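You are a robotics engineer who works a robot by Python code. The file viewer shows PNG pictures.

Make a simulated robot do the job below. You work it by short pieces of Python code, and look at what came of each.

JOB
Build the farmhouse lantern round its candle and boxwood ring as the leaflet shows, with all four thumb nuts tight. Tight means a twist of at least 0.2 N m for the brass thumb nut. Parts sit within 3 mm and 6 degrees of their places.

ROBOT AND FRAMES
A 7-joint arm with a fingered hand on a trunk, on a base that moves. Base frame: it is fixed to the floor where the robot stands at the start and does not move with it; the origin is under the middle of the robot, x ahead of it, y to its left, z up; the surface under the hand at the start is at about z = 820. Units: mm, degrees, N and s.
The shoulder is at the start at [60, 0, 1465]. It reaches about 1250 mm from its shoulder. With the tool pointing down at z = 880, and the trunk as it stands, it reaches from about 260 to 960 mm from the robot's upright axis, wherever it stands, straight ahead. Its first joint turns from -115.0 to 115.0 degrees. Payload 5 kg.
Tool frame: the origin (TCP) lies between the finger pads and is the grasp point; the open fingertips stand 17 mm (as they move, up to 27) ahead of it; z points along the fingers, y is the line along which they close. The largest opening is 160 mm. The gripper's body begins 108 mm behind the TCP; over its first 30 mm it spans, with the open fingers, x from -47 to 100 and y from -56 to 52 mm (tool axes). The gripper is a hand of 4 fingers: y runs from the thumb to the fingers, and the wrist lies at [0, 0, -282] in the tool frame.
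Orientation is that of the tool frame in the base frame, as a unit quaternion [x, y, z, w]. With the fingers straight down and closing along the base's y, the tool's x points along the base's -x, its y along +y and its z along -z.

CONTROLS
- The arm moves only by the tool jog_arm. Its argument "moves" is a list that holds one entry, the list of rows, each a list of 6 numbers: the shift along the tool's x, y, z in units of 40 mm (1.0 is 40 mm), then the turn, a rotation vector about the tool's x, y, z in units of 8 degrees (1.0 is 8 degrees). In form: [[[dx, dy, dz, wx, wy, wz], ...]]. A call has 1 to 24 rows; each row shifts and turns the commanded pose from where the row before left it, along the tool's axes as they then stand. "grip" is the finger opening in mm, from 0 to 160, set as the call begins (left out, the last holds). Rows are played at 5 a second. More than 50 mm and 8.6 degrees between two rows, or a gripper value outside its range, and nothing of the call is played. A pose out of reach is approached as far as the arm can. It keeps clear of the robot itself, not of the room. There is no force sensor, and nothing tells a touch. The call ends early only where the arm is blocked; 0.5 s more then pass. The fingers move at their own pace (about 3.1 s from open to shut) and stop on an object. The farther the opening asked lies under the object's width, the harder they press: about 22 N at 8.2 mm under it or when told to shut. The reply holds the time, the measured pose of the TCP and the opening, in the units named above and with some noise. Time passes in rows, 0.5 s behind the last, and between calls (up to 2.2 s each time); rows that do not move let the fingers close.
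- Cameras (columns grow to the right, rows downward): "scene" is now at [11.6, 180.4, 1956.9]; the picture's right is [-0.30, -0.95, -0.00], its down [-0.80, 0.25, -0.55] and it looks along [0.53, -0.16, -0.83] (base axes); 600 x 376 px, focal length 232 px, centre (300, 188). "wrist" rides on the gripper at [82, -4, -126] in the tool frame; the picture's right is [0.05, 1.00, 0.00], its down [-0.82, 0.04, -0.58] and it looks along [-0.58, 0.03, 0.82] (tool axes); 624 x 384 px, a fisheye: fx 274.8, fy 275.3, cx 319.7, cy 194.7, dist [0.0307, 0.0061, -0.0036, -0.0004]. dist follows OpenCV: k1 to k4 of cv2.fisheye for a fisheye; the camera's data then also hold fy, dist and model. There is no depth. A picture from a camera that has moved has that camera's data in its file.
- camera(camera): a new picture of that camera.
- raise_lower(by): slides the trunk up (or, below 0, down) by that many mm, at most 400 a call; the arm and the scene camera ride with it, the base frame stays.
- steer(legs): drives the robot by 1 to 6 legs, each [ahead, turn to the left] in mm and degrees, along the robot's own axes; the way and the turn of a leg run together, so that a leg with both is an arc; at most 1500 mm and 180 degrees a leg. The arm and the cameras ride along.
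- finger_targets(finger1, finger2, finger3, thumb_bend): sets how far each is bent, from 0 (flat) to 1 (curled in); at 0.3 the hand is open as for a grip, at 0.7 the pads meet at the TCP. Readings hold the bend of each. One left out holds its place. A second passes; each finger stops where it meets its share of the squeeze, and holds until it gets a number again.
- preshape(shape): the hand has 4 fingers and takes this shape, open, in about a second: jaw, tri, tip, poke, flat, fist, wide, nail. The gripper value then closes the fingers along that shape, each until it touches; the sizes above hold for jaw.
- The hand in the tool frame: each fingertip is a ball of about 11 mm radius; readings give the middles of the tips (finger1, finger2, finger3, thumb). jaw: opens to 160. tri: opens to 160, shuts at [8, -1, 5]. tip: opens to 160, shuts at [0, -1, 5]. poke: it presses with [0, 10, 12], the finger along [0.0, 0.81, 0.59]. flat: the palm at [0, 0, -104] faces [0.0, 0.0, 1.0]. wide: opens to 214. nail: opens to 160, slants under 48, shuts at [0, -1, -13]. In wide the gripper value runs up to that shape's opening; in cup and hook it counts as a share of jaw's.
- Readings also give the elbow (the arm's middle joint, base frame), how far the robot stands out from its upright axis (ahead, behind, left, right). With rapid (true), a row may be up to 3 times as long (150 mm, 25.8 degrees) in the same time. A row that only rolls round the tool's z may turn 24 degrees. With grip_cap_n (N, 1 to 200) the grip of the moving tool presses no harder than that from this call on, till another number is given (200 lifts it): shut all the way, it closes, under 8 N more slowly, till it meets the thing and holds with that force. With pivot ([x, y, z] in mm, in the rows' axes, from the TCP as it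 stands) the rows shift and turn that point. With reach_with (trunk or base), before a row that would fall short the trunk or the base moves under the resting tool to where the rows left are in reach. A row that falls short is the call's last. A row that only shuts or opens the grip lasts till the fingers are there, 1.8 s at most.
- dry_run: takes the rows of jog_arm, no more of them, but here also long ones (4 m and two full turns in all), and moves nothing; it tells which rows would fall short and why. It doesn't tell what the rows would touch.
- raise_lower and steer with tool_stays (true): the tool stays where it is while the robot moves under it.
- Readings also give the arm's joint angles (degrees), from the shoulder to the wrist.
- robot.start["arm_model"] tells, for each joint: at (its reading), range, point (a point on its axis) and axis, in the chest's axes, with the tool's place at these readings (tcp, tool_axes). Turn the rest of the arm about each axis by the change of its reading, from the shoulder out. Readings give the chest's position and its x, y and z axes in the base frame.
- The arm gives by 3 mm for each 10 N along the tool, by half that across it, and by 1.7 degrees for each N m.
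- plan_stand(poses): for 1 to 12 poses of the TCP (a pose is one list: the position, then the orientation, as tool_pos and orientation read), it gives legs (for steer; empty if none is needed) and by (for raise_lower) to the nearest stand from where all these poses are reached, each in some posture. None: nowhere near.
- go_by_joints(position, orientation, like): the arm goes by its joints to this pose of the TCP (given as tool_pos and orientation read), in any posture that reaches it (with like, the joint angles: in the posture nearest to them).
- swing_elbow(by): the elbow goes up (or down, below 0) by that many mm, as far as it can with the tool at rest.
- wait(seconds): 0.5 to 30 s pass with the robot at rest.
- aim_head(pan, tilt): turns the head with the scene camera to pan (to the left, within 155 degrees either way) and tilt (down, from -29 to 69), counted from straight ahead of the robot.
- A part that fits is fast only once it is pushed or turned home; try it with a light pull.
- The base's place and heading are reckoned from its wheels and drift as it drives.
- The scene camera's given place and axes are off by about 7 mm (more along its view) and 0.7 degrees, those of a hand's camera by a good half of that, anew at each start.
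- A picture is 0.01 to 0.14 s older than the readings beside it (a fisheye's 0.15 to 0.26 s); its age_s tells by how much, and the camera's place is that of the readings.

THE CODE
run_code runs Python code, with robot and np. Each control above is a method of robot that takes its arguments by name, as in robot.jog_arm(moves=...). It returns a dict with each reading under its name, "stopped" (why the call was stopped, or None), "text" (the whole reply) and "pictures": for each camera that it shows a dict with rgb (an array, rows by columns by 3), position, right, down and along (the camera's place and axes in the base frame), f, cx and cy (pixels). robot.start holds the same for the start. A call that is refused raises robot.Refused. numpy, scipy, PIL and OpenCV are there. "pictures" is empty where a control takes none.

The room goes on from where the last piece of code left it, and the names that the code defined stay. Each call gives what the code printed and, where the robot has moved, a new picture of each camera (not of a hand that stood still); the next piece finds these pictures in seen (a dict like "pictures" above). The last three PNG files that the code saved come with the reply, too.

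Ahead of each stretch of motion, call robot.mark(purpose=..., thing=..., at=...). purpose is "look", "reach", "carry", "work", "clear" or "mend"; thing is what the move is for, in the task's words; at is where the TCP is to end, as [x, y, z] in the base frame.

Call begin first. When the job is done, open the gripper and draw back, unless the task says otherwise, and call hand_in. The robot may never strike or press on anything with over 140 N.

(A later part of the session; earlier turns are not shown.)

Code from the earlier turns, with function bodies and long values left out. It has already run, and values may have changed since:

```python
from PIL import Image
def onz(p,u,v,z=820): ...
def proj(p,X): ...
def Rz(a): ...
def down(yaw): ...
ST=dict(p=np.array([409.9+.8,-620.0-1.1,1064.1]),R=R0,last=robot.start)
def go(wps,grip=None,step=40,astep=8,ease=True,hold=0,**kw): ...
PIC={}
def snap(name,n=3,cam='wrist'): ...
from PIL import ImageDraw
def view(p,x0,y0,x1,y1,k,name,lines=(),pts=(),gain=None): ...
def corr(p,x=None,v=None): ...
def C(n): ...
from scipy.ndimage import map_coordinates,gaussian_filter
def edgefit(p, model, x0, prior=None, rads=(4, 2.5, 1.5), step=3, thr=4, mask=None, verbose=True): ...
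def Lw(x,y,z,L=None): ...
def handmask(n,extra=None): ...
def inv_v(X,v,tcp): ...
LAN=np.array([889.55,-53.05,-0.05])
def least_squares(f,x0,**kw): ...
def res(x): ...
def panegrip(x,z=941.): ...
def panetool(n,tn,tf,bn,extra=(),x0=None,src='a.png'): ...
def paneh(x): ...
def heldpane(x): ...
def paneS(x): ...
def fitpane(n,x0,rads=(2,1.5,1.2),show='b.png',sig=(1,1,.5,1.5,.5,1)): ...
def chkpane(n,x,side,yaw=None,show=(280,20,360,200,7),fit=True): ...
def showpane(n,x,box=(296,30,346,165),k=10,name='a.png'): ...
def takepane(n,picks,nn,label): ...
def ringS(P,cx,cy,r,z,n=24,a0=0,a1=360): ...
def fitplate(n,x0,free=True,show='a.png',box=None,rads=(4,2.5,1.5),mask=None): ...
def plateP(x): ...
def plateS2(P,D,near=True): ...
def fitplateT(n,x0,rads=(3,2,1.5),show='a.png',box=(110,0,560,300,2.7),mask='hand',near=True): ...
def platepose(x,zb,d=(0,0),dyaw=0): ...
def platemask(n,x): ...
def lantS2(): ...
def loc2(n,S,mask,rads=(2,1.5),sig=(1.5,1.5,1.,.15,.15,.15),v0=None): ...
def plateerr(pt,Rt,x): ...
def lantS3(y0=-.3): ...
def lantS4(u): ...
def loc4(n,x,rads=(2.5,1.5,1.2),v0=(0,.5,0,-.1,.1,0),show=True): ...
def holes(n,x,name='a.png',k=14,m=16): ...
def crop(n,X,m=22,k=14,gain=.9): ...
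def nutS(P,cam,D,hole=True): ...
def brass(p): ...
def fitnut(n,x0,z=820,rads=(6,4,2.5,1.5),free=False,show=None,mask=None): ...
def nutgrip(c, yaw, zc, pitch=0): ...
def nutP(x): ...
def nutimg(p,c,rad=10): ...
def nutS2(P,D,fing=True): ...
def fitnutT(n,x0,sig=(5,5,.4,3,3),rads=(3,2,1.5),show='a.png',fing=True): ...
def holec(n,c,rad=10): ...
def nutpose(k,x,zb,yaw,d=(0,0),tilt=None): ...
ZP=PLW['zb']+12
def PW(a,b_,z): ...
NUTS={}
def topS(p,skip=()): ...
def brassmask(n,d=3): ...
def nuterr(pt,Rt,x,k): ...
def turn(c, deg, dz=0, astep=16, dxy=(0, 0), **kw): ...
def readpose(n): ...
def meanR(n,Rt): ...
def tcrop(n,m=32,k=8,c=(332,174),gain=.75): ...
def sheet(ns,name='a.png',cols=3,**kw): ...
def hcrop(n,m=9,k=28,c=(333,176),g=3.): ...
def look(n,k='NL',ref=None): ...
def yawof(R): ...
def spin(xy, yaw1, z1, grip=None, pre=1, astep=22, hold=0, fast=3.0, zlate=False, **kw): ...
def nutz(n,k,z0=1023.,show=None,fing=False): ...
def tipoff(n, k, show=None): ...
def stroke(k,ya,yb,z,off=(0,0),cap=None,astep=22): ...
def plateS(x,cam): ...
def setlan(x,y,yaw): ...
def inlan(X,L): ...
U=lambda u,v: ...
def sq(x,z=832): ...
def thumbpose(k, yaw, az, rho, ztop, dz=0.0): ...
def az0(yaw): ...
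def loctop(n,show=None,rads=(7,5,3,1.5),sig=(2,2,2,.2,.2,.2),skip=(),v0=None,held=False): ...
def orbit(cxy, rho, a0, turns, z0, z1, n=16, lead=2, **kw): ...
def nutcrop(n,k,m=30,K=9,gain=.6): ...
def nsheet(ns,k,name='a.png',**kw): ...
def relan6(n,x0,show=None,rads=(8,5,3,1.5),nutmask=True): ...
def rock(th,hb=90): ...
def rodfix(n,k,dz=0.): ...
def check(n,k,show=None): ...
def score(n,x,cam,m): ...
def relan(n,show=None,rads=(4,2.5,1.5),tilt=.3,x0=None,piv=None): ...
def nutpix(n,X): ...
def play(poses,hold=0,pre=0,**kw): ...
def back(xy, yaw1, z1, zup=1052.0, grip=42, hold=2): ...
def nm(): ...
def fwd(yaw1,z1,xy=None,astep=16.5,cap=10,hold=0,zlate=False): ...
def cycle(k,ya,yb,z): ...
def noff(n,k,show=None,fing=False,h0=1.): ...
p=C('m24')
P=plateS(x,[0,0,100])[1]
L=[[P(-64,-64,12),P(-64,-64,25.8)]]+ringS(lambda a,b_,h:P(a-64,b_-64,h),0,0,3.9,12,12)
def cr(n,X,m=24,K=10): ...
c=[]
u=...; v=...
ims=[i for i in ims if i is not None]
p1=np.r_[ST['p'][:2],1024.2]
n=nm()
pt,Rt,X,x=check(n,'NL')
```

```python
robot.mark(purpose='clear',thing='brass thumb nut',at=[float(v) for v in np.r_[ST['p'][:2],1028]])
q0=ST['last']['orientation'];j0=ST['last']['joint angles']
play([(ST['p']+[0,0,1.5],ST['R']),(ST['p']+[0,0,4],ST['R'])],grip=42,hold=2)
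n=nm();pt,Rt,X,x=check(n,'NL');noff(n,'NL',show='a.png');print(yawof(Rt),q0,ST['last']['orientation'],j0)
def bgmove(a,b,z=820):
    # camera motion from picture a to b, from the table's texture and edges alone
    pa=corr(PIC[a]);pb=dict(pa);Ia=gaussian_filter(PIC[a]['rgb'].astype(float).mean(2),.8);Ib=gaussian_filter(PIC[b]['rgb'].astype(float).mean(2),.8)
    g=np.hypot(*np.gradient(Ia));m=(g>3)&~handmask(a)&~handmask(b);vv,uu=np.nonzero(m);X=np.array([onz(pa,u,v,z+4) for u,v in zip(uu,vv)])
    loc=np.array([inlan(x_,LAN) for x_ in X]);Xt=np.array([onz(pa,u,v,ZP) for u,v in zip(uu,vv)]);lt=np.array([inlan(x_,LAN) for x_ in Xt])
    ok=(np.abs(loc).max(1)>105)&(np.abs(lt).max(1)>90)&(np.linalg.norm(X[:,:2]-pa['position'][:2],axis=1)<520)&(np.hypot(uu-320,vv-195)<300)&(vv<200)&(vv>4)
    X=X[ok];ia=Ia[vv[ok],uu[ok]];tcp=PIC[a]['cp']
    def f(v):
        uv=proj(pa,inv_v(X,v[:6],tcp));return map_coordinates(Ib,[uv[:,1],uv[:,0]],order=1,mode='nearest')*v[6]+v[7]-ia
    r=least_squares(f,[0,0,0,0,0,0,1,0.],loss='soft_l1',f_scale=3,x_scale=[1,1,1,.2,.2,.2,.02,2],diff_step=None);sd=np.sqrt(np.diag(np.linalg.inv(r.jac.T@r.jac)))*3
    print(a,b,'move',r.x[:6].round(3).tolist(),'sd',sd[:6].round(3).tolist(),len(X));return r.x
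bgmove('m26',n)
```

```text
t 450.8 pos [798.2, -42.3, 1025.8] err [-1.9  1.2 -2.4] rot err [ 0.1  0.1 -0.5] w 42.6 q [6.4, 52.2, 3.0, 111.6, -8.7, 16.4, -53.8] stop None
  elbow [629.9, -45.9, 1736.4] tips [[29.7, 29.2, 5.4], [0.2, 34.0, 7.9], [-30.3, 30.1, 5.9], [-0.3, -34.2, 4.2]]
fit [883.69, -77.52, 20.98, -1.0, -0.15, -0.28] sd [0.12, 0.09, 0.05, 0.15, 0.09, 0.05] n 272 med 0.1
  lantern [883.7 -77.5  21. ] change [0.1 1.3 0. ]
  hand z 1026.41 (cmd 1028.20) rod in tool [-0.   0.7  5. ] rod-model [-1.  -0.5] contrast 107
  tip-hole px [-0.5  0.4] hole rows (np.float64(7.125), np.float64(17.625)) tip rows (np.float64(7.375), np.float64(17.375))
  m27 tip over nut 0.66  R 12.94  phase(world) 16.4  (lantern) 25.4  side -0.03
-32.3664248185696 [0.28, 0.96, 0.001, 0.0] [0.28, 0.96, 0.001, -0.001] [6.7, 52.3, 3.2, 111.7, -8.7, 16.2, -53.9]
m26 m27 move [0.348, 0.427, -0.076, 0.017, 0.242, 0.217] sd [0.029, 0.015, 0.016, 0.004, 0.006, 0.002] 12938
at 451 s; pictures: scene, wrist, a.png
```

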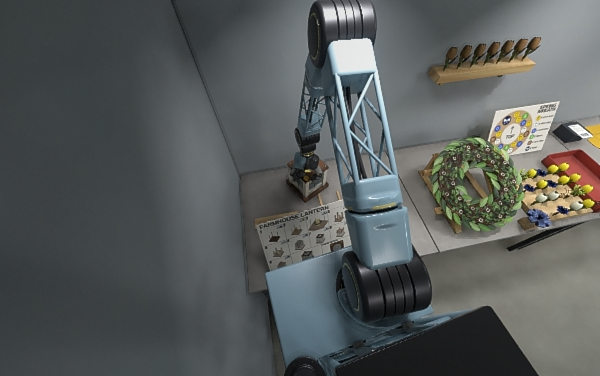

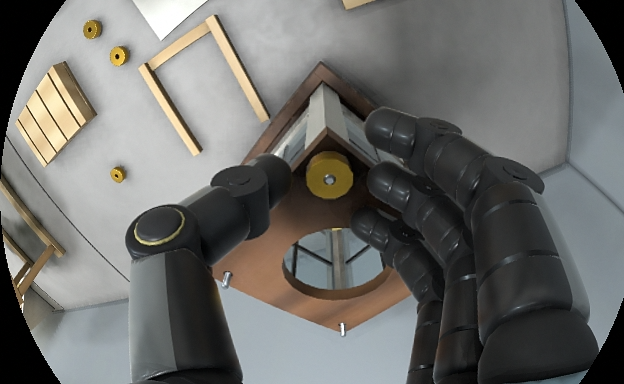

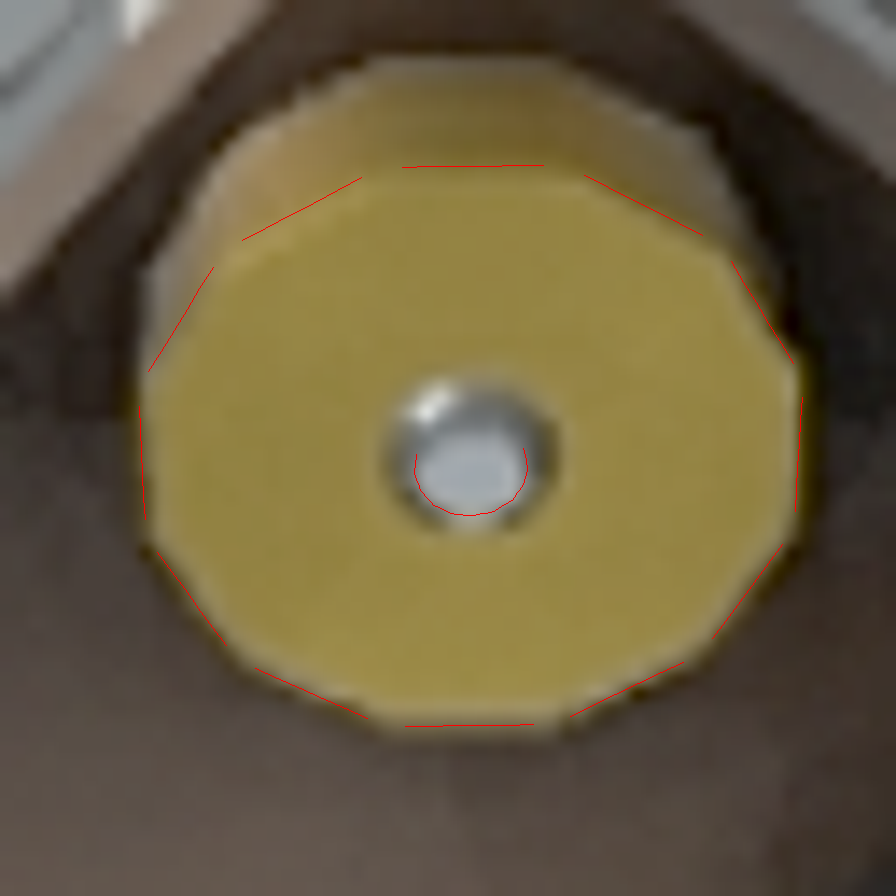

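```python
robot.mark(purpose='reach',thing='brass thumb nut',at=[float(v) for v in np.r_[ST['p'][:2],1050]])
go([(np.r_[ST['p'][:2],1052],None)],step=12,ease=False)
r=robot.preshape(shape='tip');print(r['fingertips'],r['bend'])
play([],pre=1,grip=42)
n=nm();snap(n,n=3);view(PIC[n],0,0,624,384,2,'a.png',gain=.8)
```

```text
t 451.7 pos [799.0, -40.3, 1050.6] err [-1.1  3.2 -1.4] rot err [ 0.   0.  -0.4] w 42.4 q [6.7, 49.5, 3.4, 112.5, -8.7, 18.2, -53.8] stop None
[[29.9, 116.4, -7.7], [0.7, 88.7, 7.2], [-30.3, 120.4, -12.4], [0.2, -88.5, 5.2]] [0.09, 0.31, 0.05, 0.31]
t 455.6 pos [798.7, -40.8, 1050.4] err [-1.4  2.7 -1.6] rot err [-0.2  0.2 -0.5] w 42.8 q [6.7, 49.6, 3.4, 112.5, -8.7, 18.2, -53.8] stop None
  elbow [615.9, -45.2, 1758.2] tips [[29.4, 121.4, -12.0], [0.0, 30.6, 6.4], [-30.0, 125.1, -15.2], [-0.6, -35.3, 4.0]]
at 456 s; pictures: scene, wrist, a.png
```

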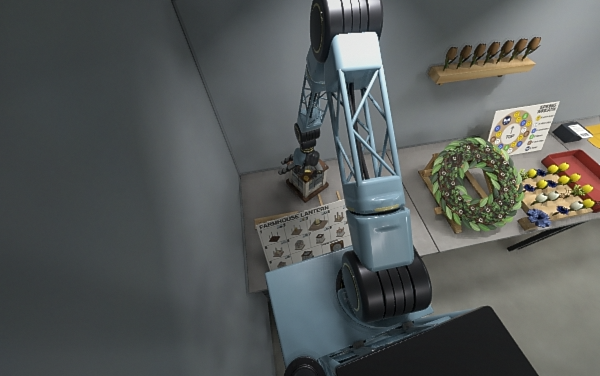

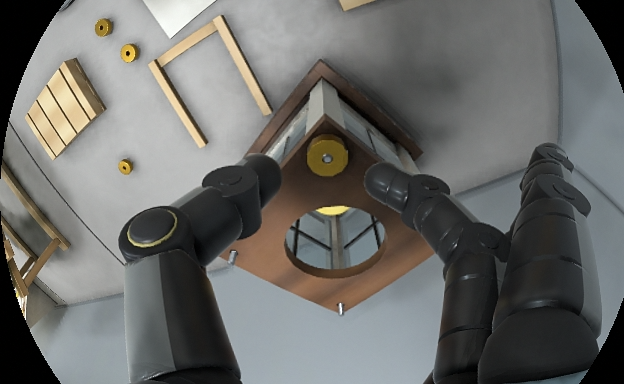

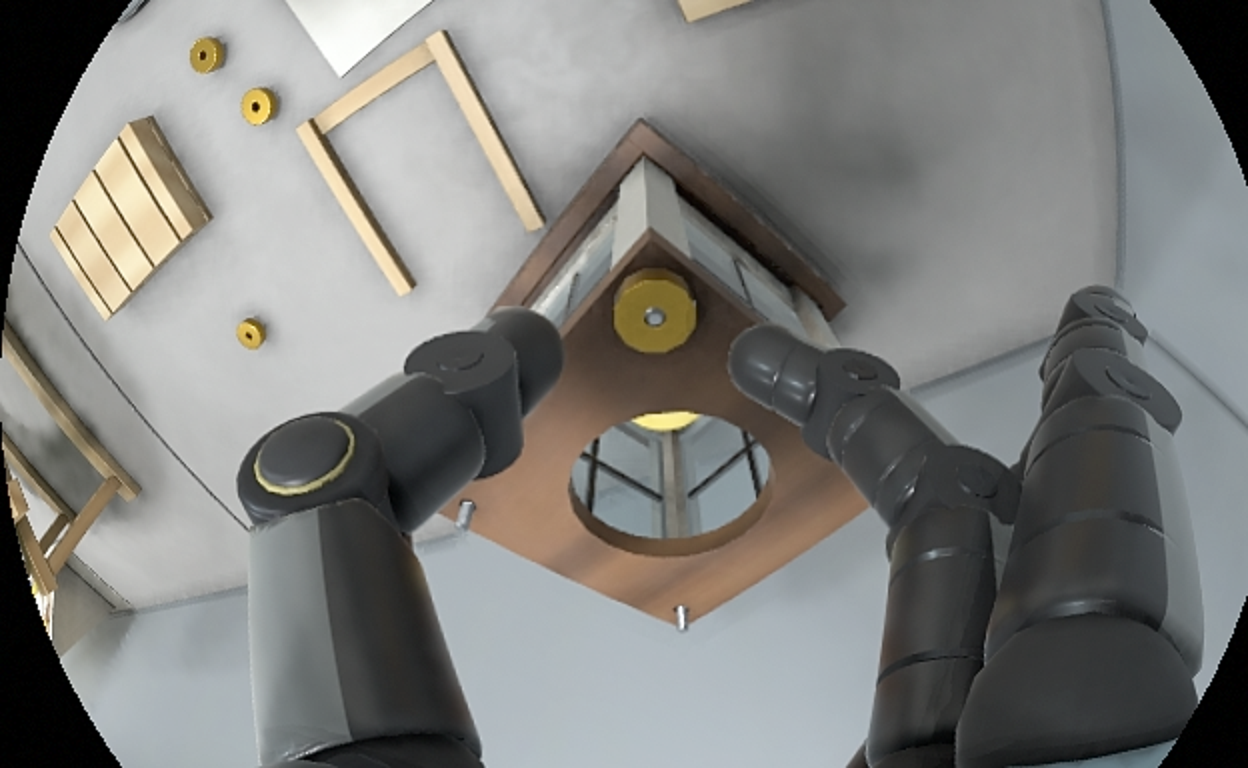

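```python
p1=np.r_[ST['p'][:2],1028.]
robot.mark(purpose='work',thing='brass thumb nut',at=[float(v) for v in p1])
go([(p1,None)],step=9)
p2=p1-[0,0,1.5]
play([(p2,down(a)) for a in(-32,-35,-43,-51,-54)],pre=1,hold=2,grip=0,grip_cap_n=200,rapid=True);ST['yaw']=-54.
n=nm();pt,Rt,X,x=check(n,'NL');noff(n,'NL',fing=True,show='a.png');print(yawof(Rt))
```

```text
t 456.7 pos [798.6, -40.4, 1026.8] err [-1.5  3.1 -1.2] rot err [-0.3  0.2 -0.5] w 42.5 q [6.4, 52.1, 3.1, 111.7, -8.9, 16.6, -53.5] stop None
t 460.1 pos [802.1, -40.5, 1031.8] err [2.  3.  5.3] rot err [ 0.  -0.4  0.2] w 17.0 q [3.8, 51.6, -0.1, 111.7, 0.3, 16.4, -40.4] stop None
  elbow [625.1, -28.1, 1744.3] tips [[30.1, 103.9, -0.2], [0.1, 14.6, 3.9], [-29.9, 104.5, -0.1], [-0.2, -14.3, 1.2]]
fit [883.79, -78.48, 20.7, -0.46, -0.19, -0.17] sd [0.07, 0.05, 0.03, 0.1, 0.05, 0.05] n 340 med 0.11
  lantern [883.8 -78.5  20.7] change [ 0.1 -1.  -0.3]
  hand z 1032.84 (cmd 1026.50) rod in tool [ 1.4 -2.  11.4] rod-model [-1.1  0.3] contrast 38
  tip-hole px [ 1.8 -2.6] hole rows (np.float64(7.25), np.float64(24.375)) tip rows (np.float64(7.25), np.float64(17.875))
  m29 tip over nut -0.15  R 12.58  phase(world) 3.8  (lantern) 13.1  side 1.50
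-53.8525643289145
at 460 s; pictures: scene, wrist, a.png
```

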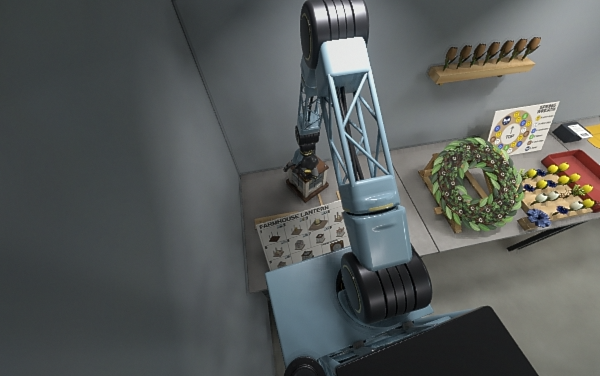

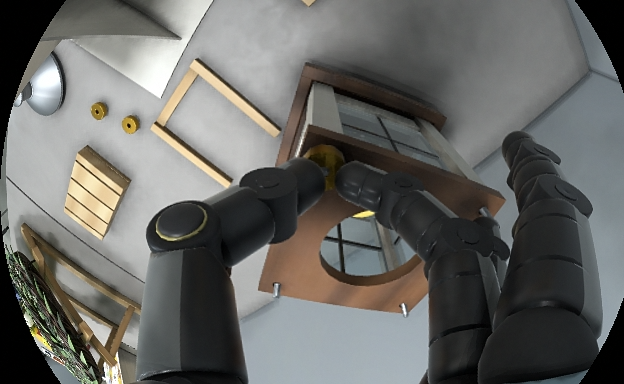

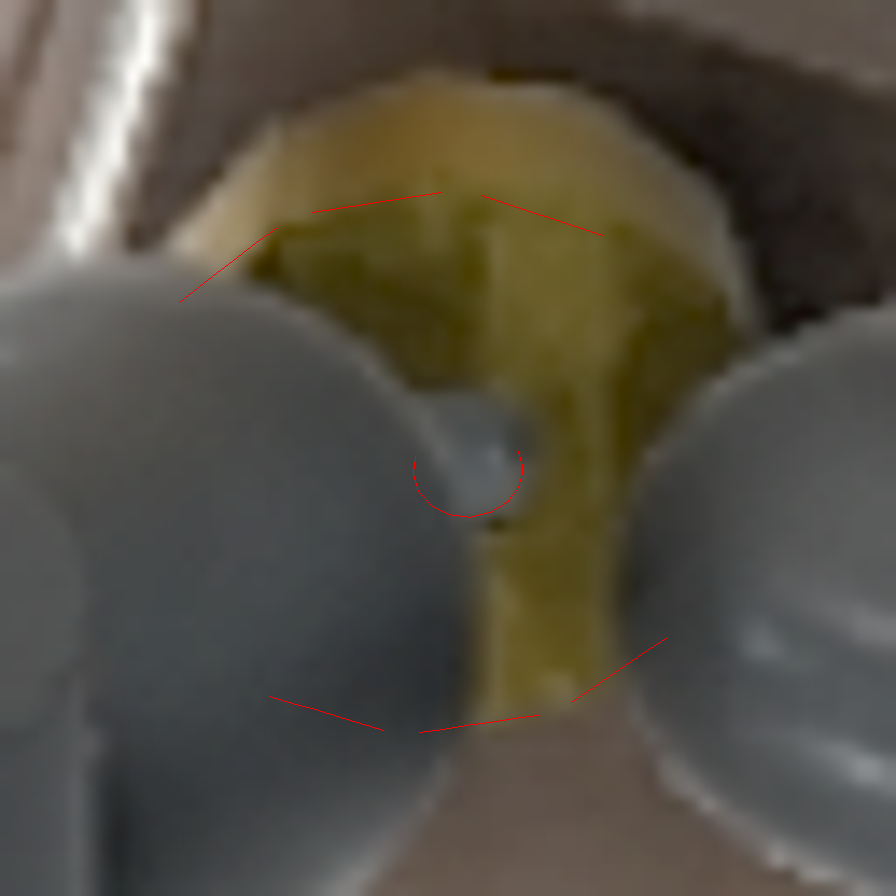

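```python
robot.mark(purpose='clear',thing='brass thumb nut',at=[float(v) for v in np.r_[ST['p'][:2],1045]])
play([(ST['p']+[0,0,d],ST['R']) for d in(6,12,18)],grip=42,hold=2)
n=nm();pt,Rt,X,x=check(n,'NL');noff(n,'NL',show='a.png');print(yawof(Rt))
bgmove('m29',n)
```

```text
t 461.6 pos [800.0, -41.5, 1041.9] err [-0.1  2.  -2.6] rot err [-0.1 -0.1 -0.3] w 42.5 q [3.8, 50.4, -0.2, 112.3, 0.3, 17.3, -40.0] stop None
  elbow [624.2, -28.3, 1751.8] tips [[30.3, 124.0, -15.4], [-0.3, 33.3, 5.4], [-29.2, 123.9, -13.1], [0.3, -33.8, 4.1]]
fit [884.48, -78.28, 20.86, -1.37, -0.09, 0.02] sd [0.05, 0.05, 0.03, 0.09, 0.05, 0.05] n 408 med 0.12
  lantern [884.5 -78.3  20.9] change [0.7 0.2 0.2]
  hand z 1044.03 (cmd 1044.50) rod in tool [-0.  -0.4 22.6] rod-model [-1.1 -0.6] contrast 90
  tip-hole px [-0.5  0.2] hole rows (np.float64(7.625), np.float64(17.75)) tip rows (np.float64(8.625), np.float64(16.875))
  m30 tip over nut 0.51  R 12.92  phase(world) 16.2  (lantern) 25.3  side -0.01
-54.24061752866374
m29 m30 move [-2.202, 0.033, 10.831, -0.197, 0.235, -0.501] sd [0.027, 0.019, 0.021, 0.004, 0.005, 0.003] 14637
at 462 s; pictures: scene, wrist, a.png
```

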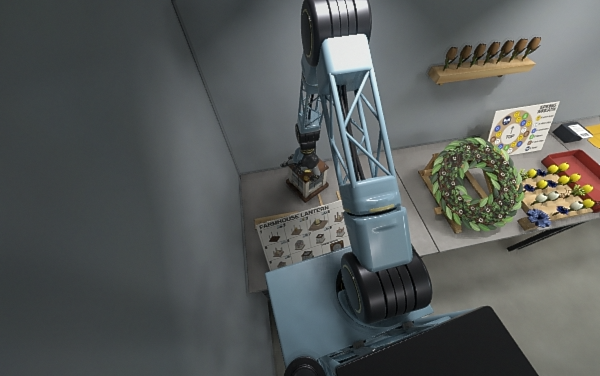

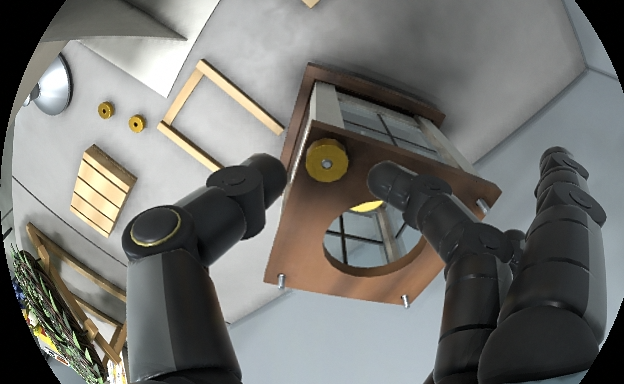

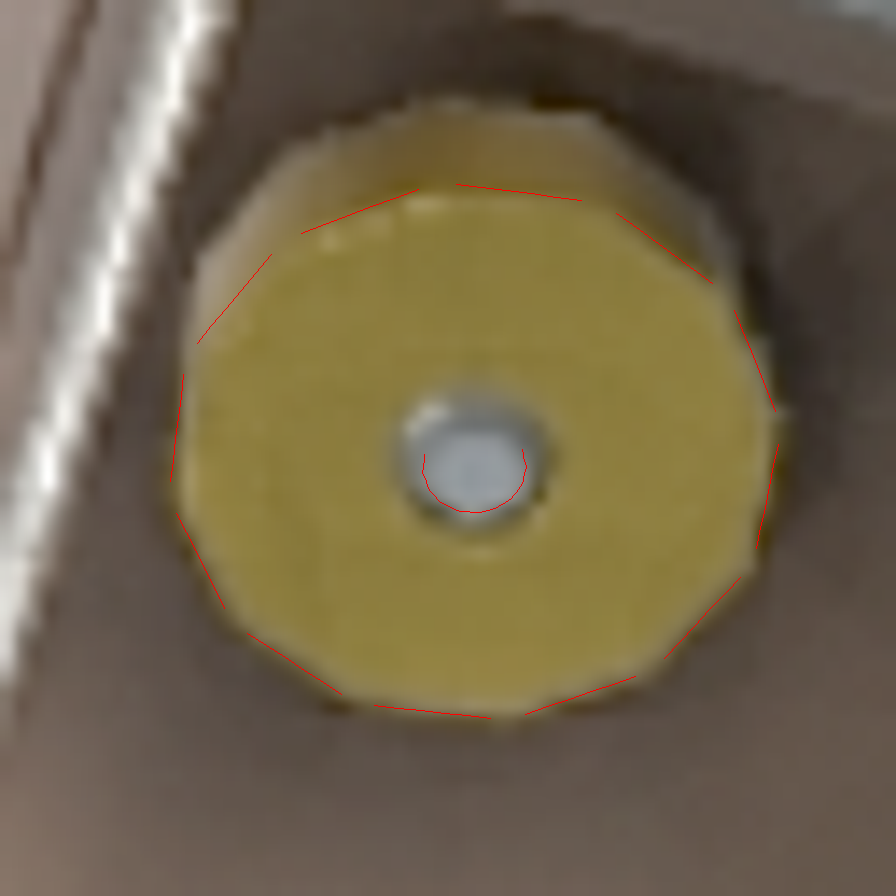

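```python
NUTS['NL']=1010.4
view(PIC['m30'],150,40,480,220,4.5,'a.png',gain=.6)
view(PIC['m28'],140,0,460,180,4.5,'b.png',gain=.6)
print(LAN,ST['p'])
```

```text
[884.5 -78.3  20.9] [ 800.1  -43.5 1044.5]
at 462 s; pictures: a.png, b.png
```

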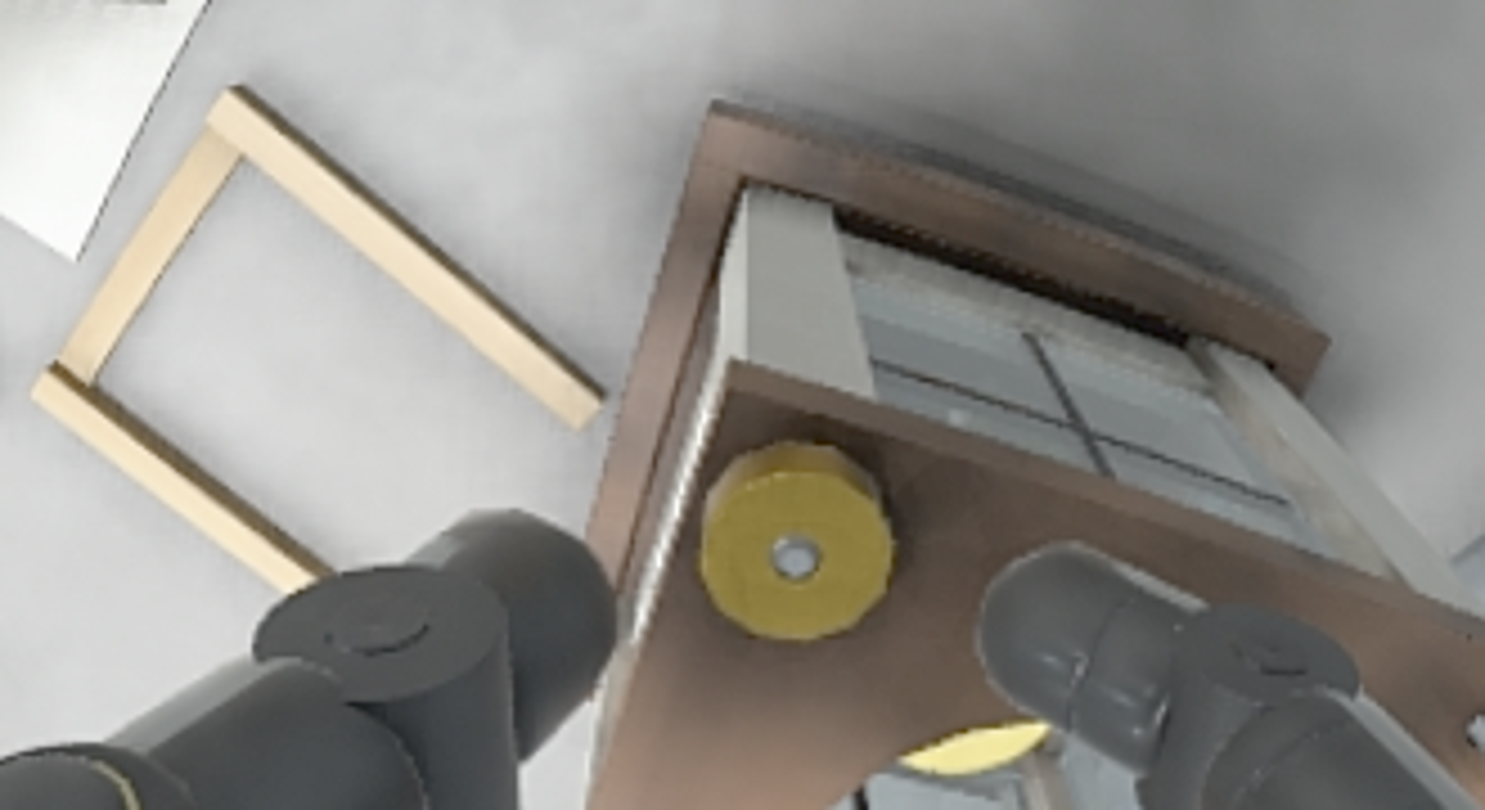

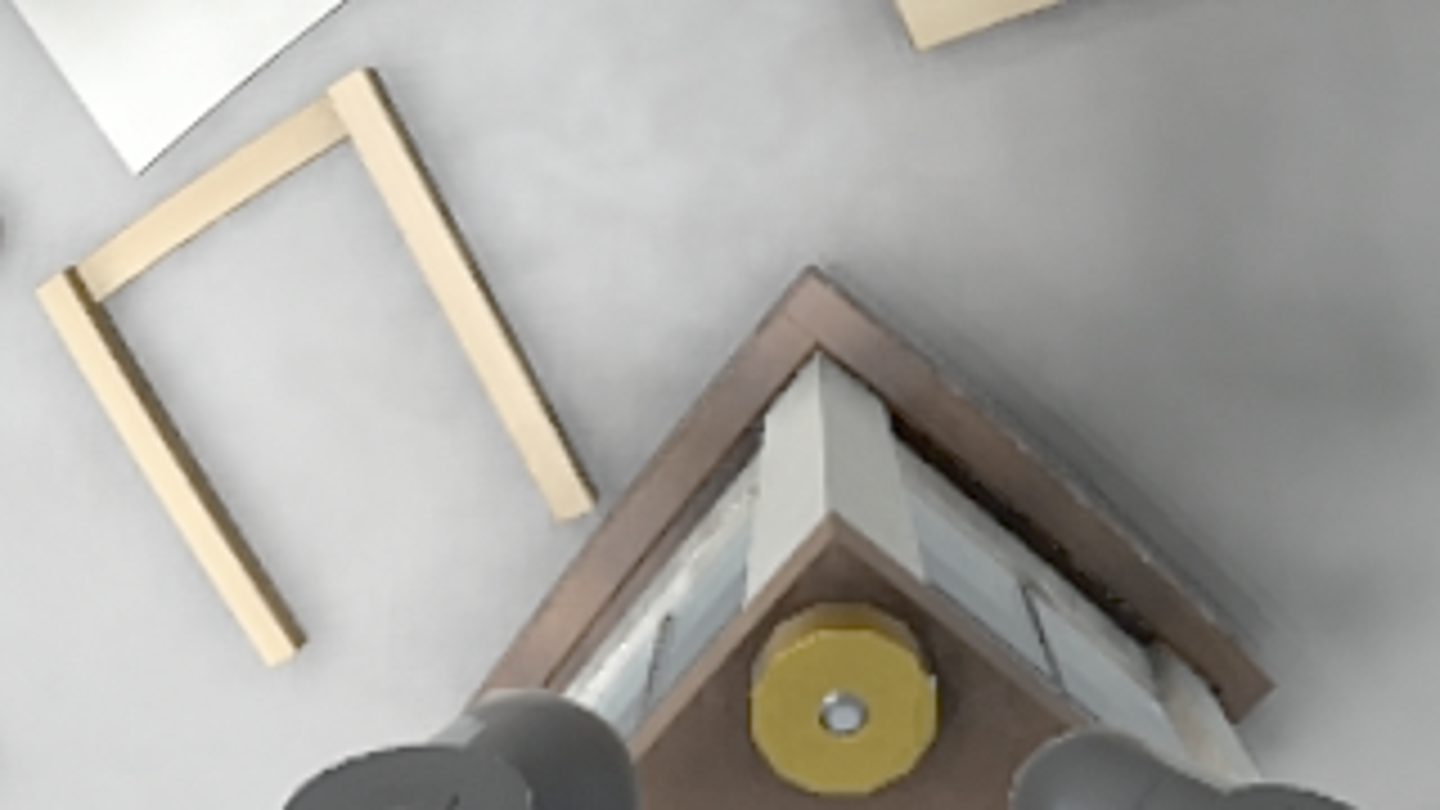

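```python
p=C('m28');U=lambda u,v:(u/4.5+140-.4,v/4.5-.4)
for nme,uv,z in[('NLb',(812,267),820),('NLt',(813,278),836),('FLb',(1275,688),820),('FLt',(1272,690),836),('post',(818,347),836),('Utip1',(597,503),820),('Utip1t',(590,511),830),('Utip2t',(557,520),830),('U2',(306,642),820),('U2t',(272,666),830)]:
    X=onz(p,*U(*uv),z);print(nme,X.round(1),inlan(X,LAN).round(1))
def pushsim(L,pb,d,model,n=60,hb=88):
    L=np.array(L,float);pb=np.array(pb,float);out=[]
    if model=='uni':g=(np.arange(8)+.5)/4*hb-hb;S=np.array([(a,b) for a in g for b in g])
    else:S=np.array([(a,b) for a in(-hb,hb) for b in(-hb,hb)])
    from scipy.optimize import minimize_scalar
    for i in range(n):
        v=Rz(-L[2]).apply([d[0]/n,d[1]/n,0])[:2];r=S-pb;perp=np.c_[-r[:,1],r[:,0]]
        w=minimize_scalar(lambda w:np.linalg.norm(v+w*perp,axis=1).sum(),bounds=(-.05,.05),method='bounded',options=dict(xatol=1e-8)).x
        vv=v+w*perp;f=(vv/np.linalg.norm(vv,axis=1)[:,None].clip(1e-9)).mean(0)
        c=L[:2]+Rz(L[2]).apply([*pb,0])[:2]+np.array(d)/n;L[2]+=np.degrees(w);L[:2]=c-Rz(L[2]).apply([*pb,0])[:2]
        out.append((-inlan(np.array([788.,-104]),L)[0]-hb,np.degrees(np.arctan2(f[0],f[1]))))
    out=np.array(out);return L.round(1),'min gap to holder',out[:,0].min().round(1),'force angle',out[[0,-1],1].round()
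for d in[(-32,47),(-26,50),(-20,50),(-26,40),(-22,60)]:
    for mdl in('uni','cor'):print(d,mdl,pushsim(LAN,(-78,-88),d,mdl))
```

```text
NLb [769.8 -28.  820. ] [-89.3  87.8]
NLt [770.7 -28.3 836. ] [-88.6  87.2]
FLb [954.6  41.7 820. ] [108.3  87.2]
FLt [944.6  38.3 836. ] [97.7 87.5]
post [787.6 -36.3 836. ] [-75.6  73.7]
Utip1 [ 797.9 -116.1  820. ] [-94.3  -4.6]
Utip1t [ 797.  -116.1  830. ] [-95.2  -4.2]
Utip2t [ 794.2 -125.9  830. ] [-101.3  -12.3]
U2 [ 785.2 -223.   820. ] [-144.3  -99.9]
U2t [ 783.7 -232.4  830. ] [-149.  -108.2]
(-32, 47) uni (array([886.4, -51.1,   1.6]), 'min gap to holder', np.float64(11.6), 'force angle', array([26., -1.]))
(-32, 47) cor (array([875.8, -43.2,   8.1]), 'min gap to holder', np.float64(7.4), 'force angle', array([ 7., -6.]))
(-26, 50) uni (array([891.3, -47.2,   2.3]), 'min gap to holder', np.float64(11.7), 'force angle', array([30., 13.]))
(-26, 50) cor (array([881.3, -39.9,   8.4]), 'min gap to holder', np.float64(11.6), 'force angle', array([15.,  1.]))
(-20, 50) uni (array([894.4, -44.9,   4.1]), 'min gap to holder', np.float64(11.7), 'force angle', array([33., 22.]))
(-20, 50) cor (array([885.8, -38.9,   9.2]), 'min gap to holder', np.float64(11.6), 'force angle', array([21.,  8.]))
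(-26, 40) uni (array([887.3, -54.1,   4.8]), 'min gap to holder', np.float64(11.6), 'force angle', array([27.,  7.]))
(-26, 40) cor (array([878.1, -47.9,  10.2]), 'min gap to holder', np.float64(10.6), 'force angle', array([ 9., -2.]))
(-22, 60) uni (array([897.2, -38.7,   1.1]), 'min gap to holder', np.float64(11.8), 'force angle', array([34., 21.]))
(-22, 60) cor (array([887.4, -31.3,   7.1]), 'min gap to holder', np.float64(11.7), 'force angle', array([22.,  8.]))
at 462 s; pictures: none, as the robot has not moved
```

```python
robot.mark(purpose='mend',thing='farmhouse lantern',at=[880.,-304.,846.])
go([(ST['p']+[4,-8,20],None)],step=12,ease=False)
r=robot.preshape(shape='jaw')
go([(np.r_[862,-250,1066],down(-12)),(np.r_[880,-312,1030],down(0)),(np.r_[880,-308,900],down(0)),(np.r_[880,-304,847],down(0))],step=32,astep=8,hold=1);ST['yaw']=0.
snap('k1',n=6);p=C('k1');print(ST['last']['fingertips'])
def baseS(L,hb=89,zt=850):return [[Lw(a,b_,z,L) for a,b_ in[(-hb,-hb),(hb,-hb),(hb,hb),(-hb,hb),(-hb,-hb)]] for z in(820,zt)]
view(p,0,0,624,384,2.4,'a.png',lines=baseS(LAN),gain=.7)
```

```text
t 462.4 pos [802.9, -49.7, 1063.6] err [-1.2  1.8 -0.9] rot err [-0.1 -0.1 -0.3] w 42.5 q [4.7, 48.4, 0.0, 112.3, 0.0, 19.2, -40.5] stop None
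t 467.3 pos [877.8, -303.7, 845.8] err [-2.2  0.3 -1.2] rot err [-0.1  0.1 -0.7] w 159.4 q [31.6, 78.9, 11.2, 76.6, -25.2, 26.9, -96.0] stop None
[[29.5, 91.0, 6.5], [0.6, 90.4, 6.1], [-30.7, 90.0, 5.5], [-0.4, -92.3, 4.0]]
at 467 s; pictures: scene, wrist, a.png
```

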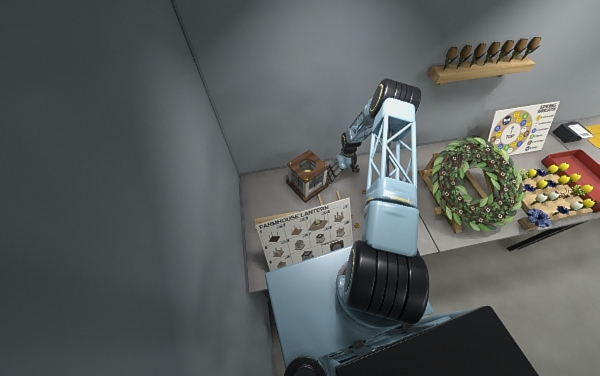

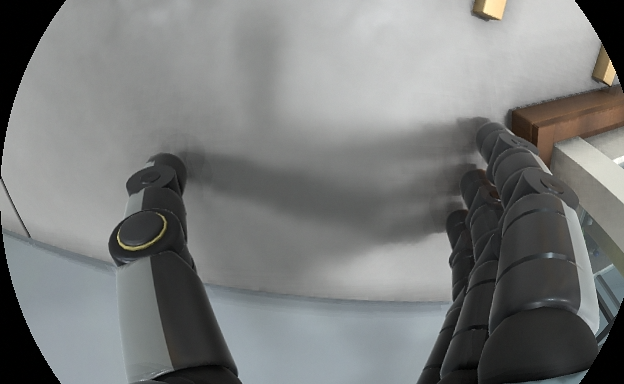

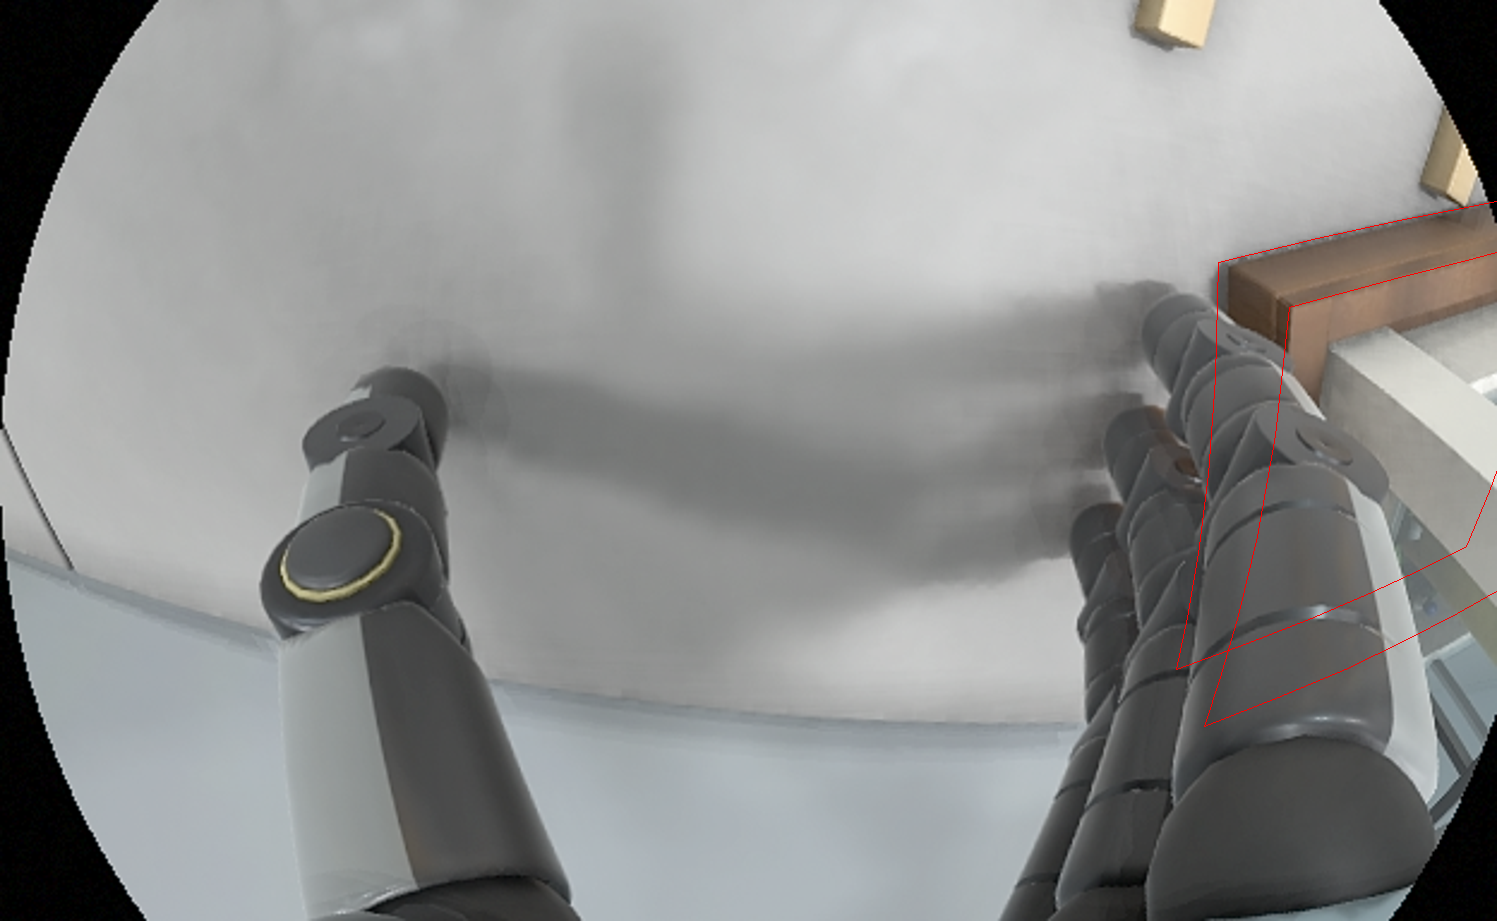

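```python
tg=ST['p']+[-13,13+26,0]
robot.mark(purpose='mend',thing='farmhouse lantern',at=[float(v) for v in tg+[-13,25,0]])
go([(ST['p']+[-1,12,0],None),(tg,None)],step=5,hold=1)
snap('k2',n=6);p=C('k2');print(ST['last']['fingertips'])
def fitbase(n,x0,show='a.png'):
    p=C(n);m=handmask(n);hb=89
    def md(L):
        S=[]
        for z in(850,825.5):S+=[(Lw(-hb,t,z,L),Lw(-hb,t+20,z,L)) for t in range(-88,60,20)]
        S+=[(Lw(t,-hb,850,L),Lw(t+15,-hb,850,L)) for t in range(-88,-40,15)]+[(Lw(-hb,-hb,826,L),Lw(-hb,-hb,849,L))]
        S+=[(Lw(-74,-74,z,L),Lw(-74,-74,z+20,L)) for z in range(852,980,20)]
        return S
    return md
for mdl in('uni','cor'):print(pushsim(LAN,(-76,-89),(-12,25),mdl,hb=89))
view(p,380,0,624,300,4.5,'a.png',lines=baseS(pushsim(LAN,(-76,-89),(-12,25),'cor',hb=89)[0]),gain=.7)
```

```text
t 470.2 pos [863.9, -269.1, 844.2] err [-3.1 -4.1 -2.8] rot err [-0.7  0.1 -0.1] w 158.8 q [28.5, 77.1, 9.3, 81.7, -25.5, 23.0, -92.7] stop None
[[28.5, 93.5, 5.1], [0.6, 90.4, 6.1], [-30.7, 90.0, 5.5], [-0.4, -92.3, 4.0]]
(array([888.4, -60.3,  12.3]), 'min gap to holder', np.float64(10.5), 'force angle', array([30., 25.]))
(array([883.6, -57.9,  14.9]), 'min gap to holder', np.float64(10.4), 'force angle', array([16., 10.]))
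at 470 s; pictures: scene, wrist, a.png
```

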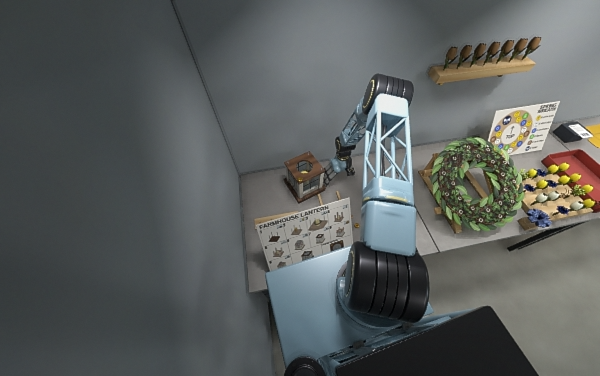

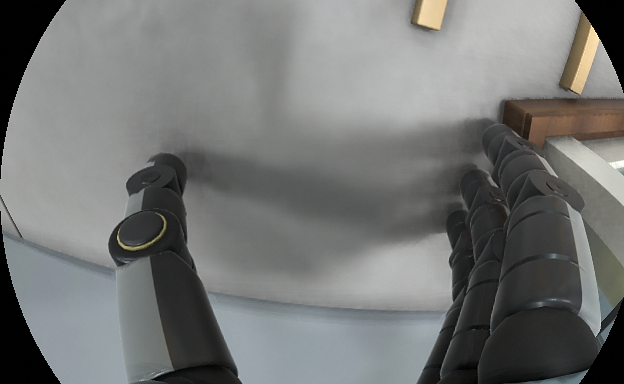

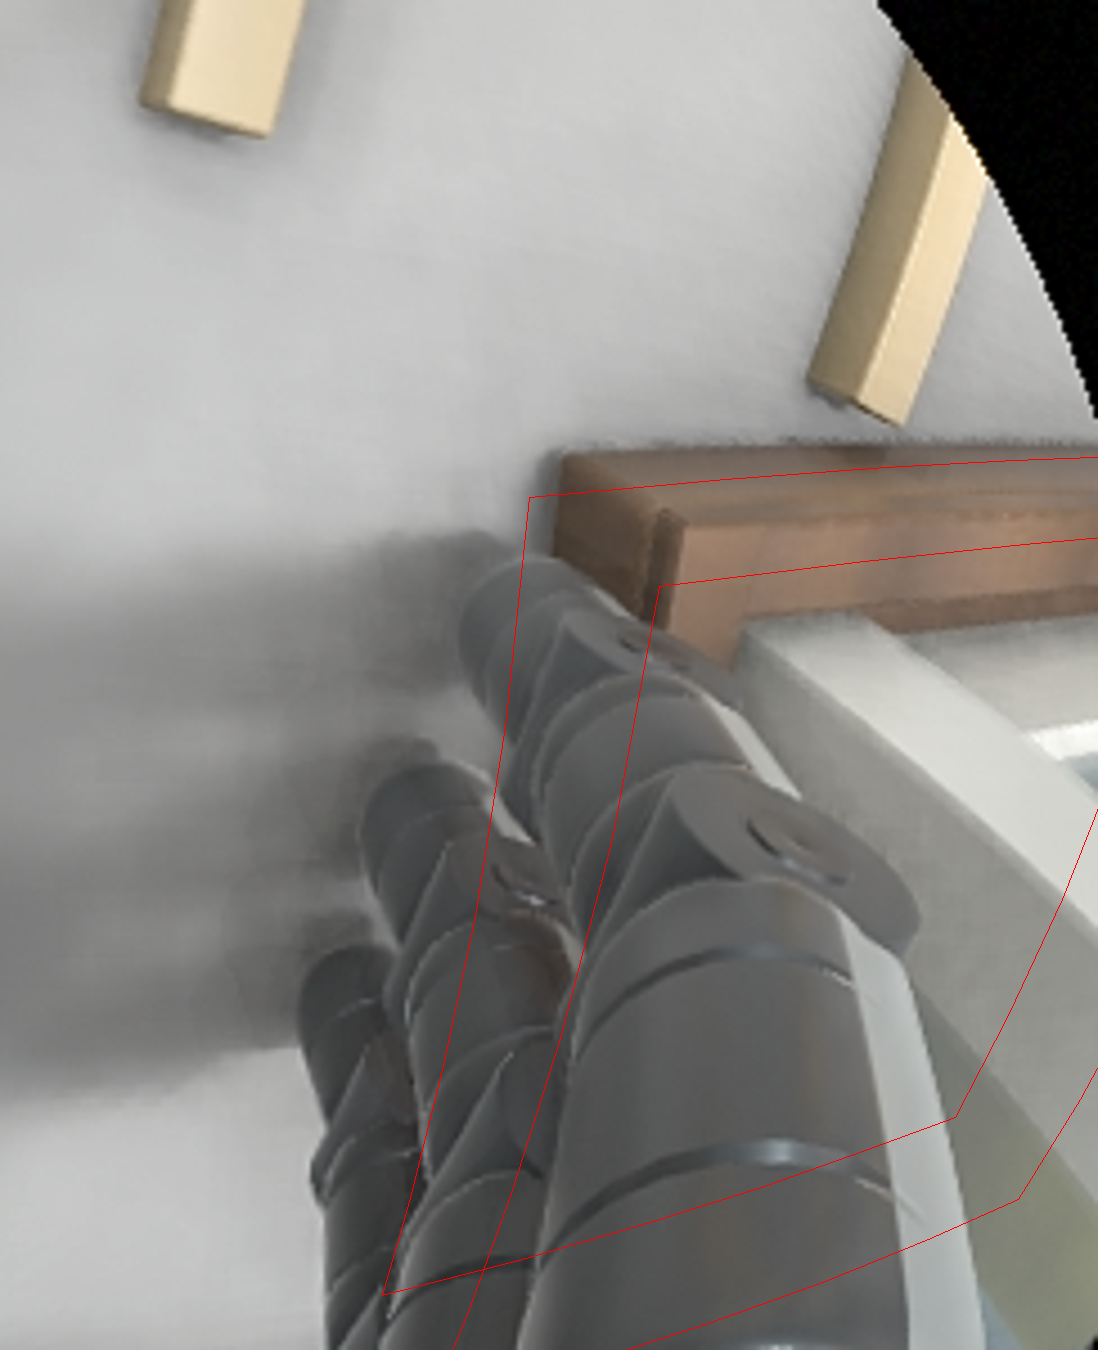

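```python
def basepose(n,corner,edgepts,k=4.5,o=(380,0)):
    p=C(n);U=lambda u,v:(u/k+o[0]-.4,v/k+o[1]-.4);c=onz(p,*U(*corner),850);E=np.array([onz(p,*U(*e),850) for e in edgepts]);d=(E-c)[-1];yaw=np.degrees(np.arctan2(d[1],d[0]))-90
    L=np.r_[c[:2]+Rz(yaw).apply([88,88,0])[:2],yaw];print('corner',c.round(1),'L',L.round(1),'gap to holder',(-inlan(np.array([798.,-116]),L)[0]-89).round(1));return L
L1=basepose('k2',(683,521),[(1090,504)])
print(onz(p,562/4.5+379.6,455/4.5-.4,825),onz(p,1090/4.5+379.6,447/4.5-.4,825),onz(p,808/4.5+379.6,382/4.5-.4,820),onz(p,903/4.5+379.6,427/4.5-.4,830))
def fitbase(n,L0):
    p=C(n);m=handmask(n);hb=88
    def md(L):
        S=[(Lw(-hb,t,850,L),Lw(-hb,t+20,850,L)) for t in range(-86,60,20)]
        S+=[(Lw(t,-hb,850,L),Lw(t+10,-hb,850,L)) for t in range(-86,-60,10)]
        S+=[(Lw(-74,-74,z,L),Lw(-74,-74,z+20,L)) for z in range(852,980,20)]+[(Lw(-74,-74,850,L),Lw(-74,-55,850,L))]
        return S
    return edgefit(p,md,L0,rads=(3,2,1.5),step=1,thr=4,mask=m)
L1,S=fitbase('k2',L1);view(p,440,40,624,260,5.5,'a.png',lines=S+baseS(L1),gain=.7)
s=snap('k2s',n=6,cam='scene');view(corr(s) if False else s,270,135,370,225,10,'b.png',lines=[[Lw(a,b_,ZP,L1) for a,b_ in[(-79,-79),(79,-79),(79,79),(-79,79),(-79,-79)]]],gain=.7)
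```

```text
corner [ 812.3 -166.7  850. ] L [877.8 -60.8  13.3] gap to holder 1.3
[ 812.8 -167.4  825. ] [785. -49. 825.] [ 793.9 -121.6  820. ] [ 794.6 -109.3  830. ]
fit [880.48, -61.3, 12.26] sd [0.14, 0.14, 0.1] n 169 med 0.12
at 470 s; pictures: a.png, b.png
```

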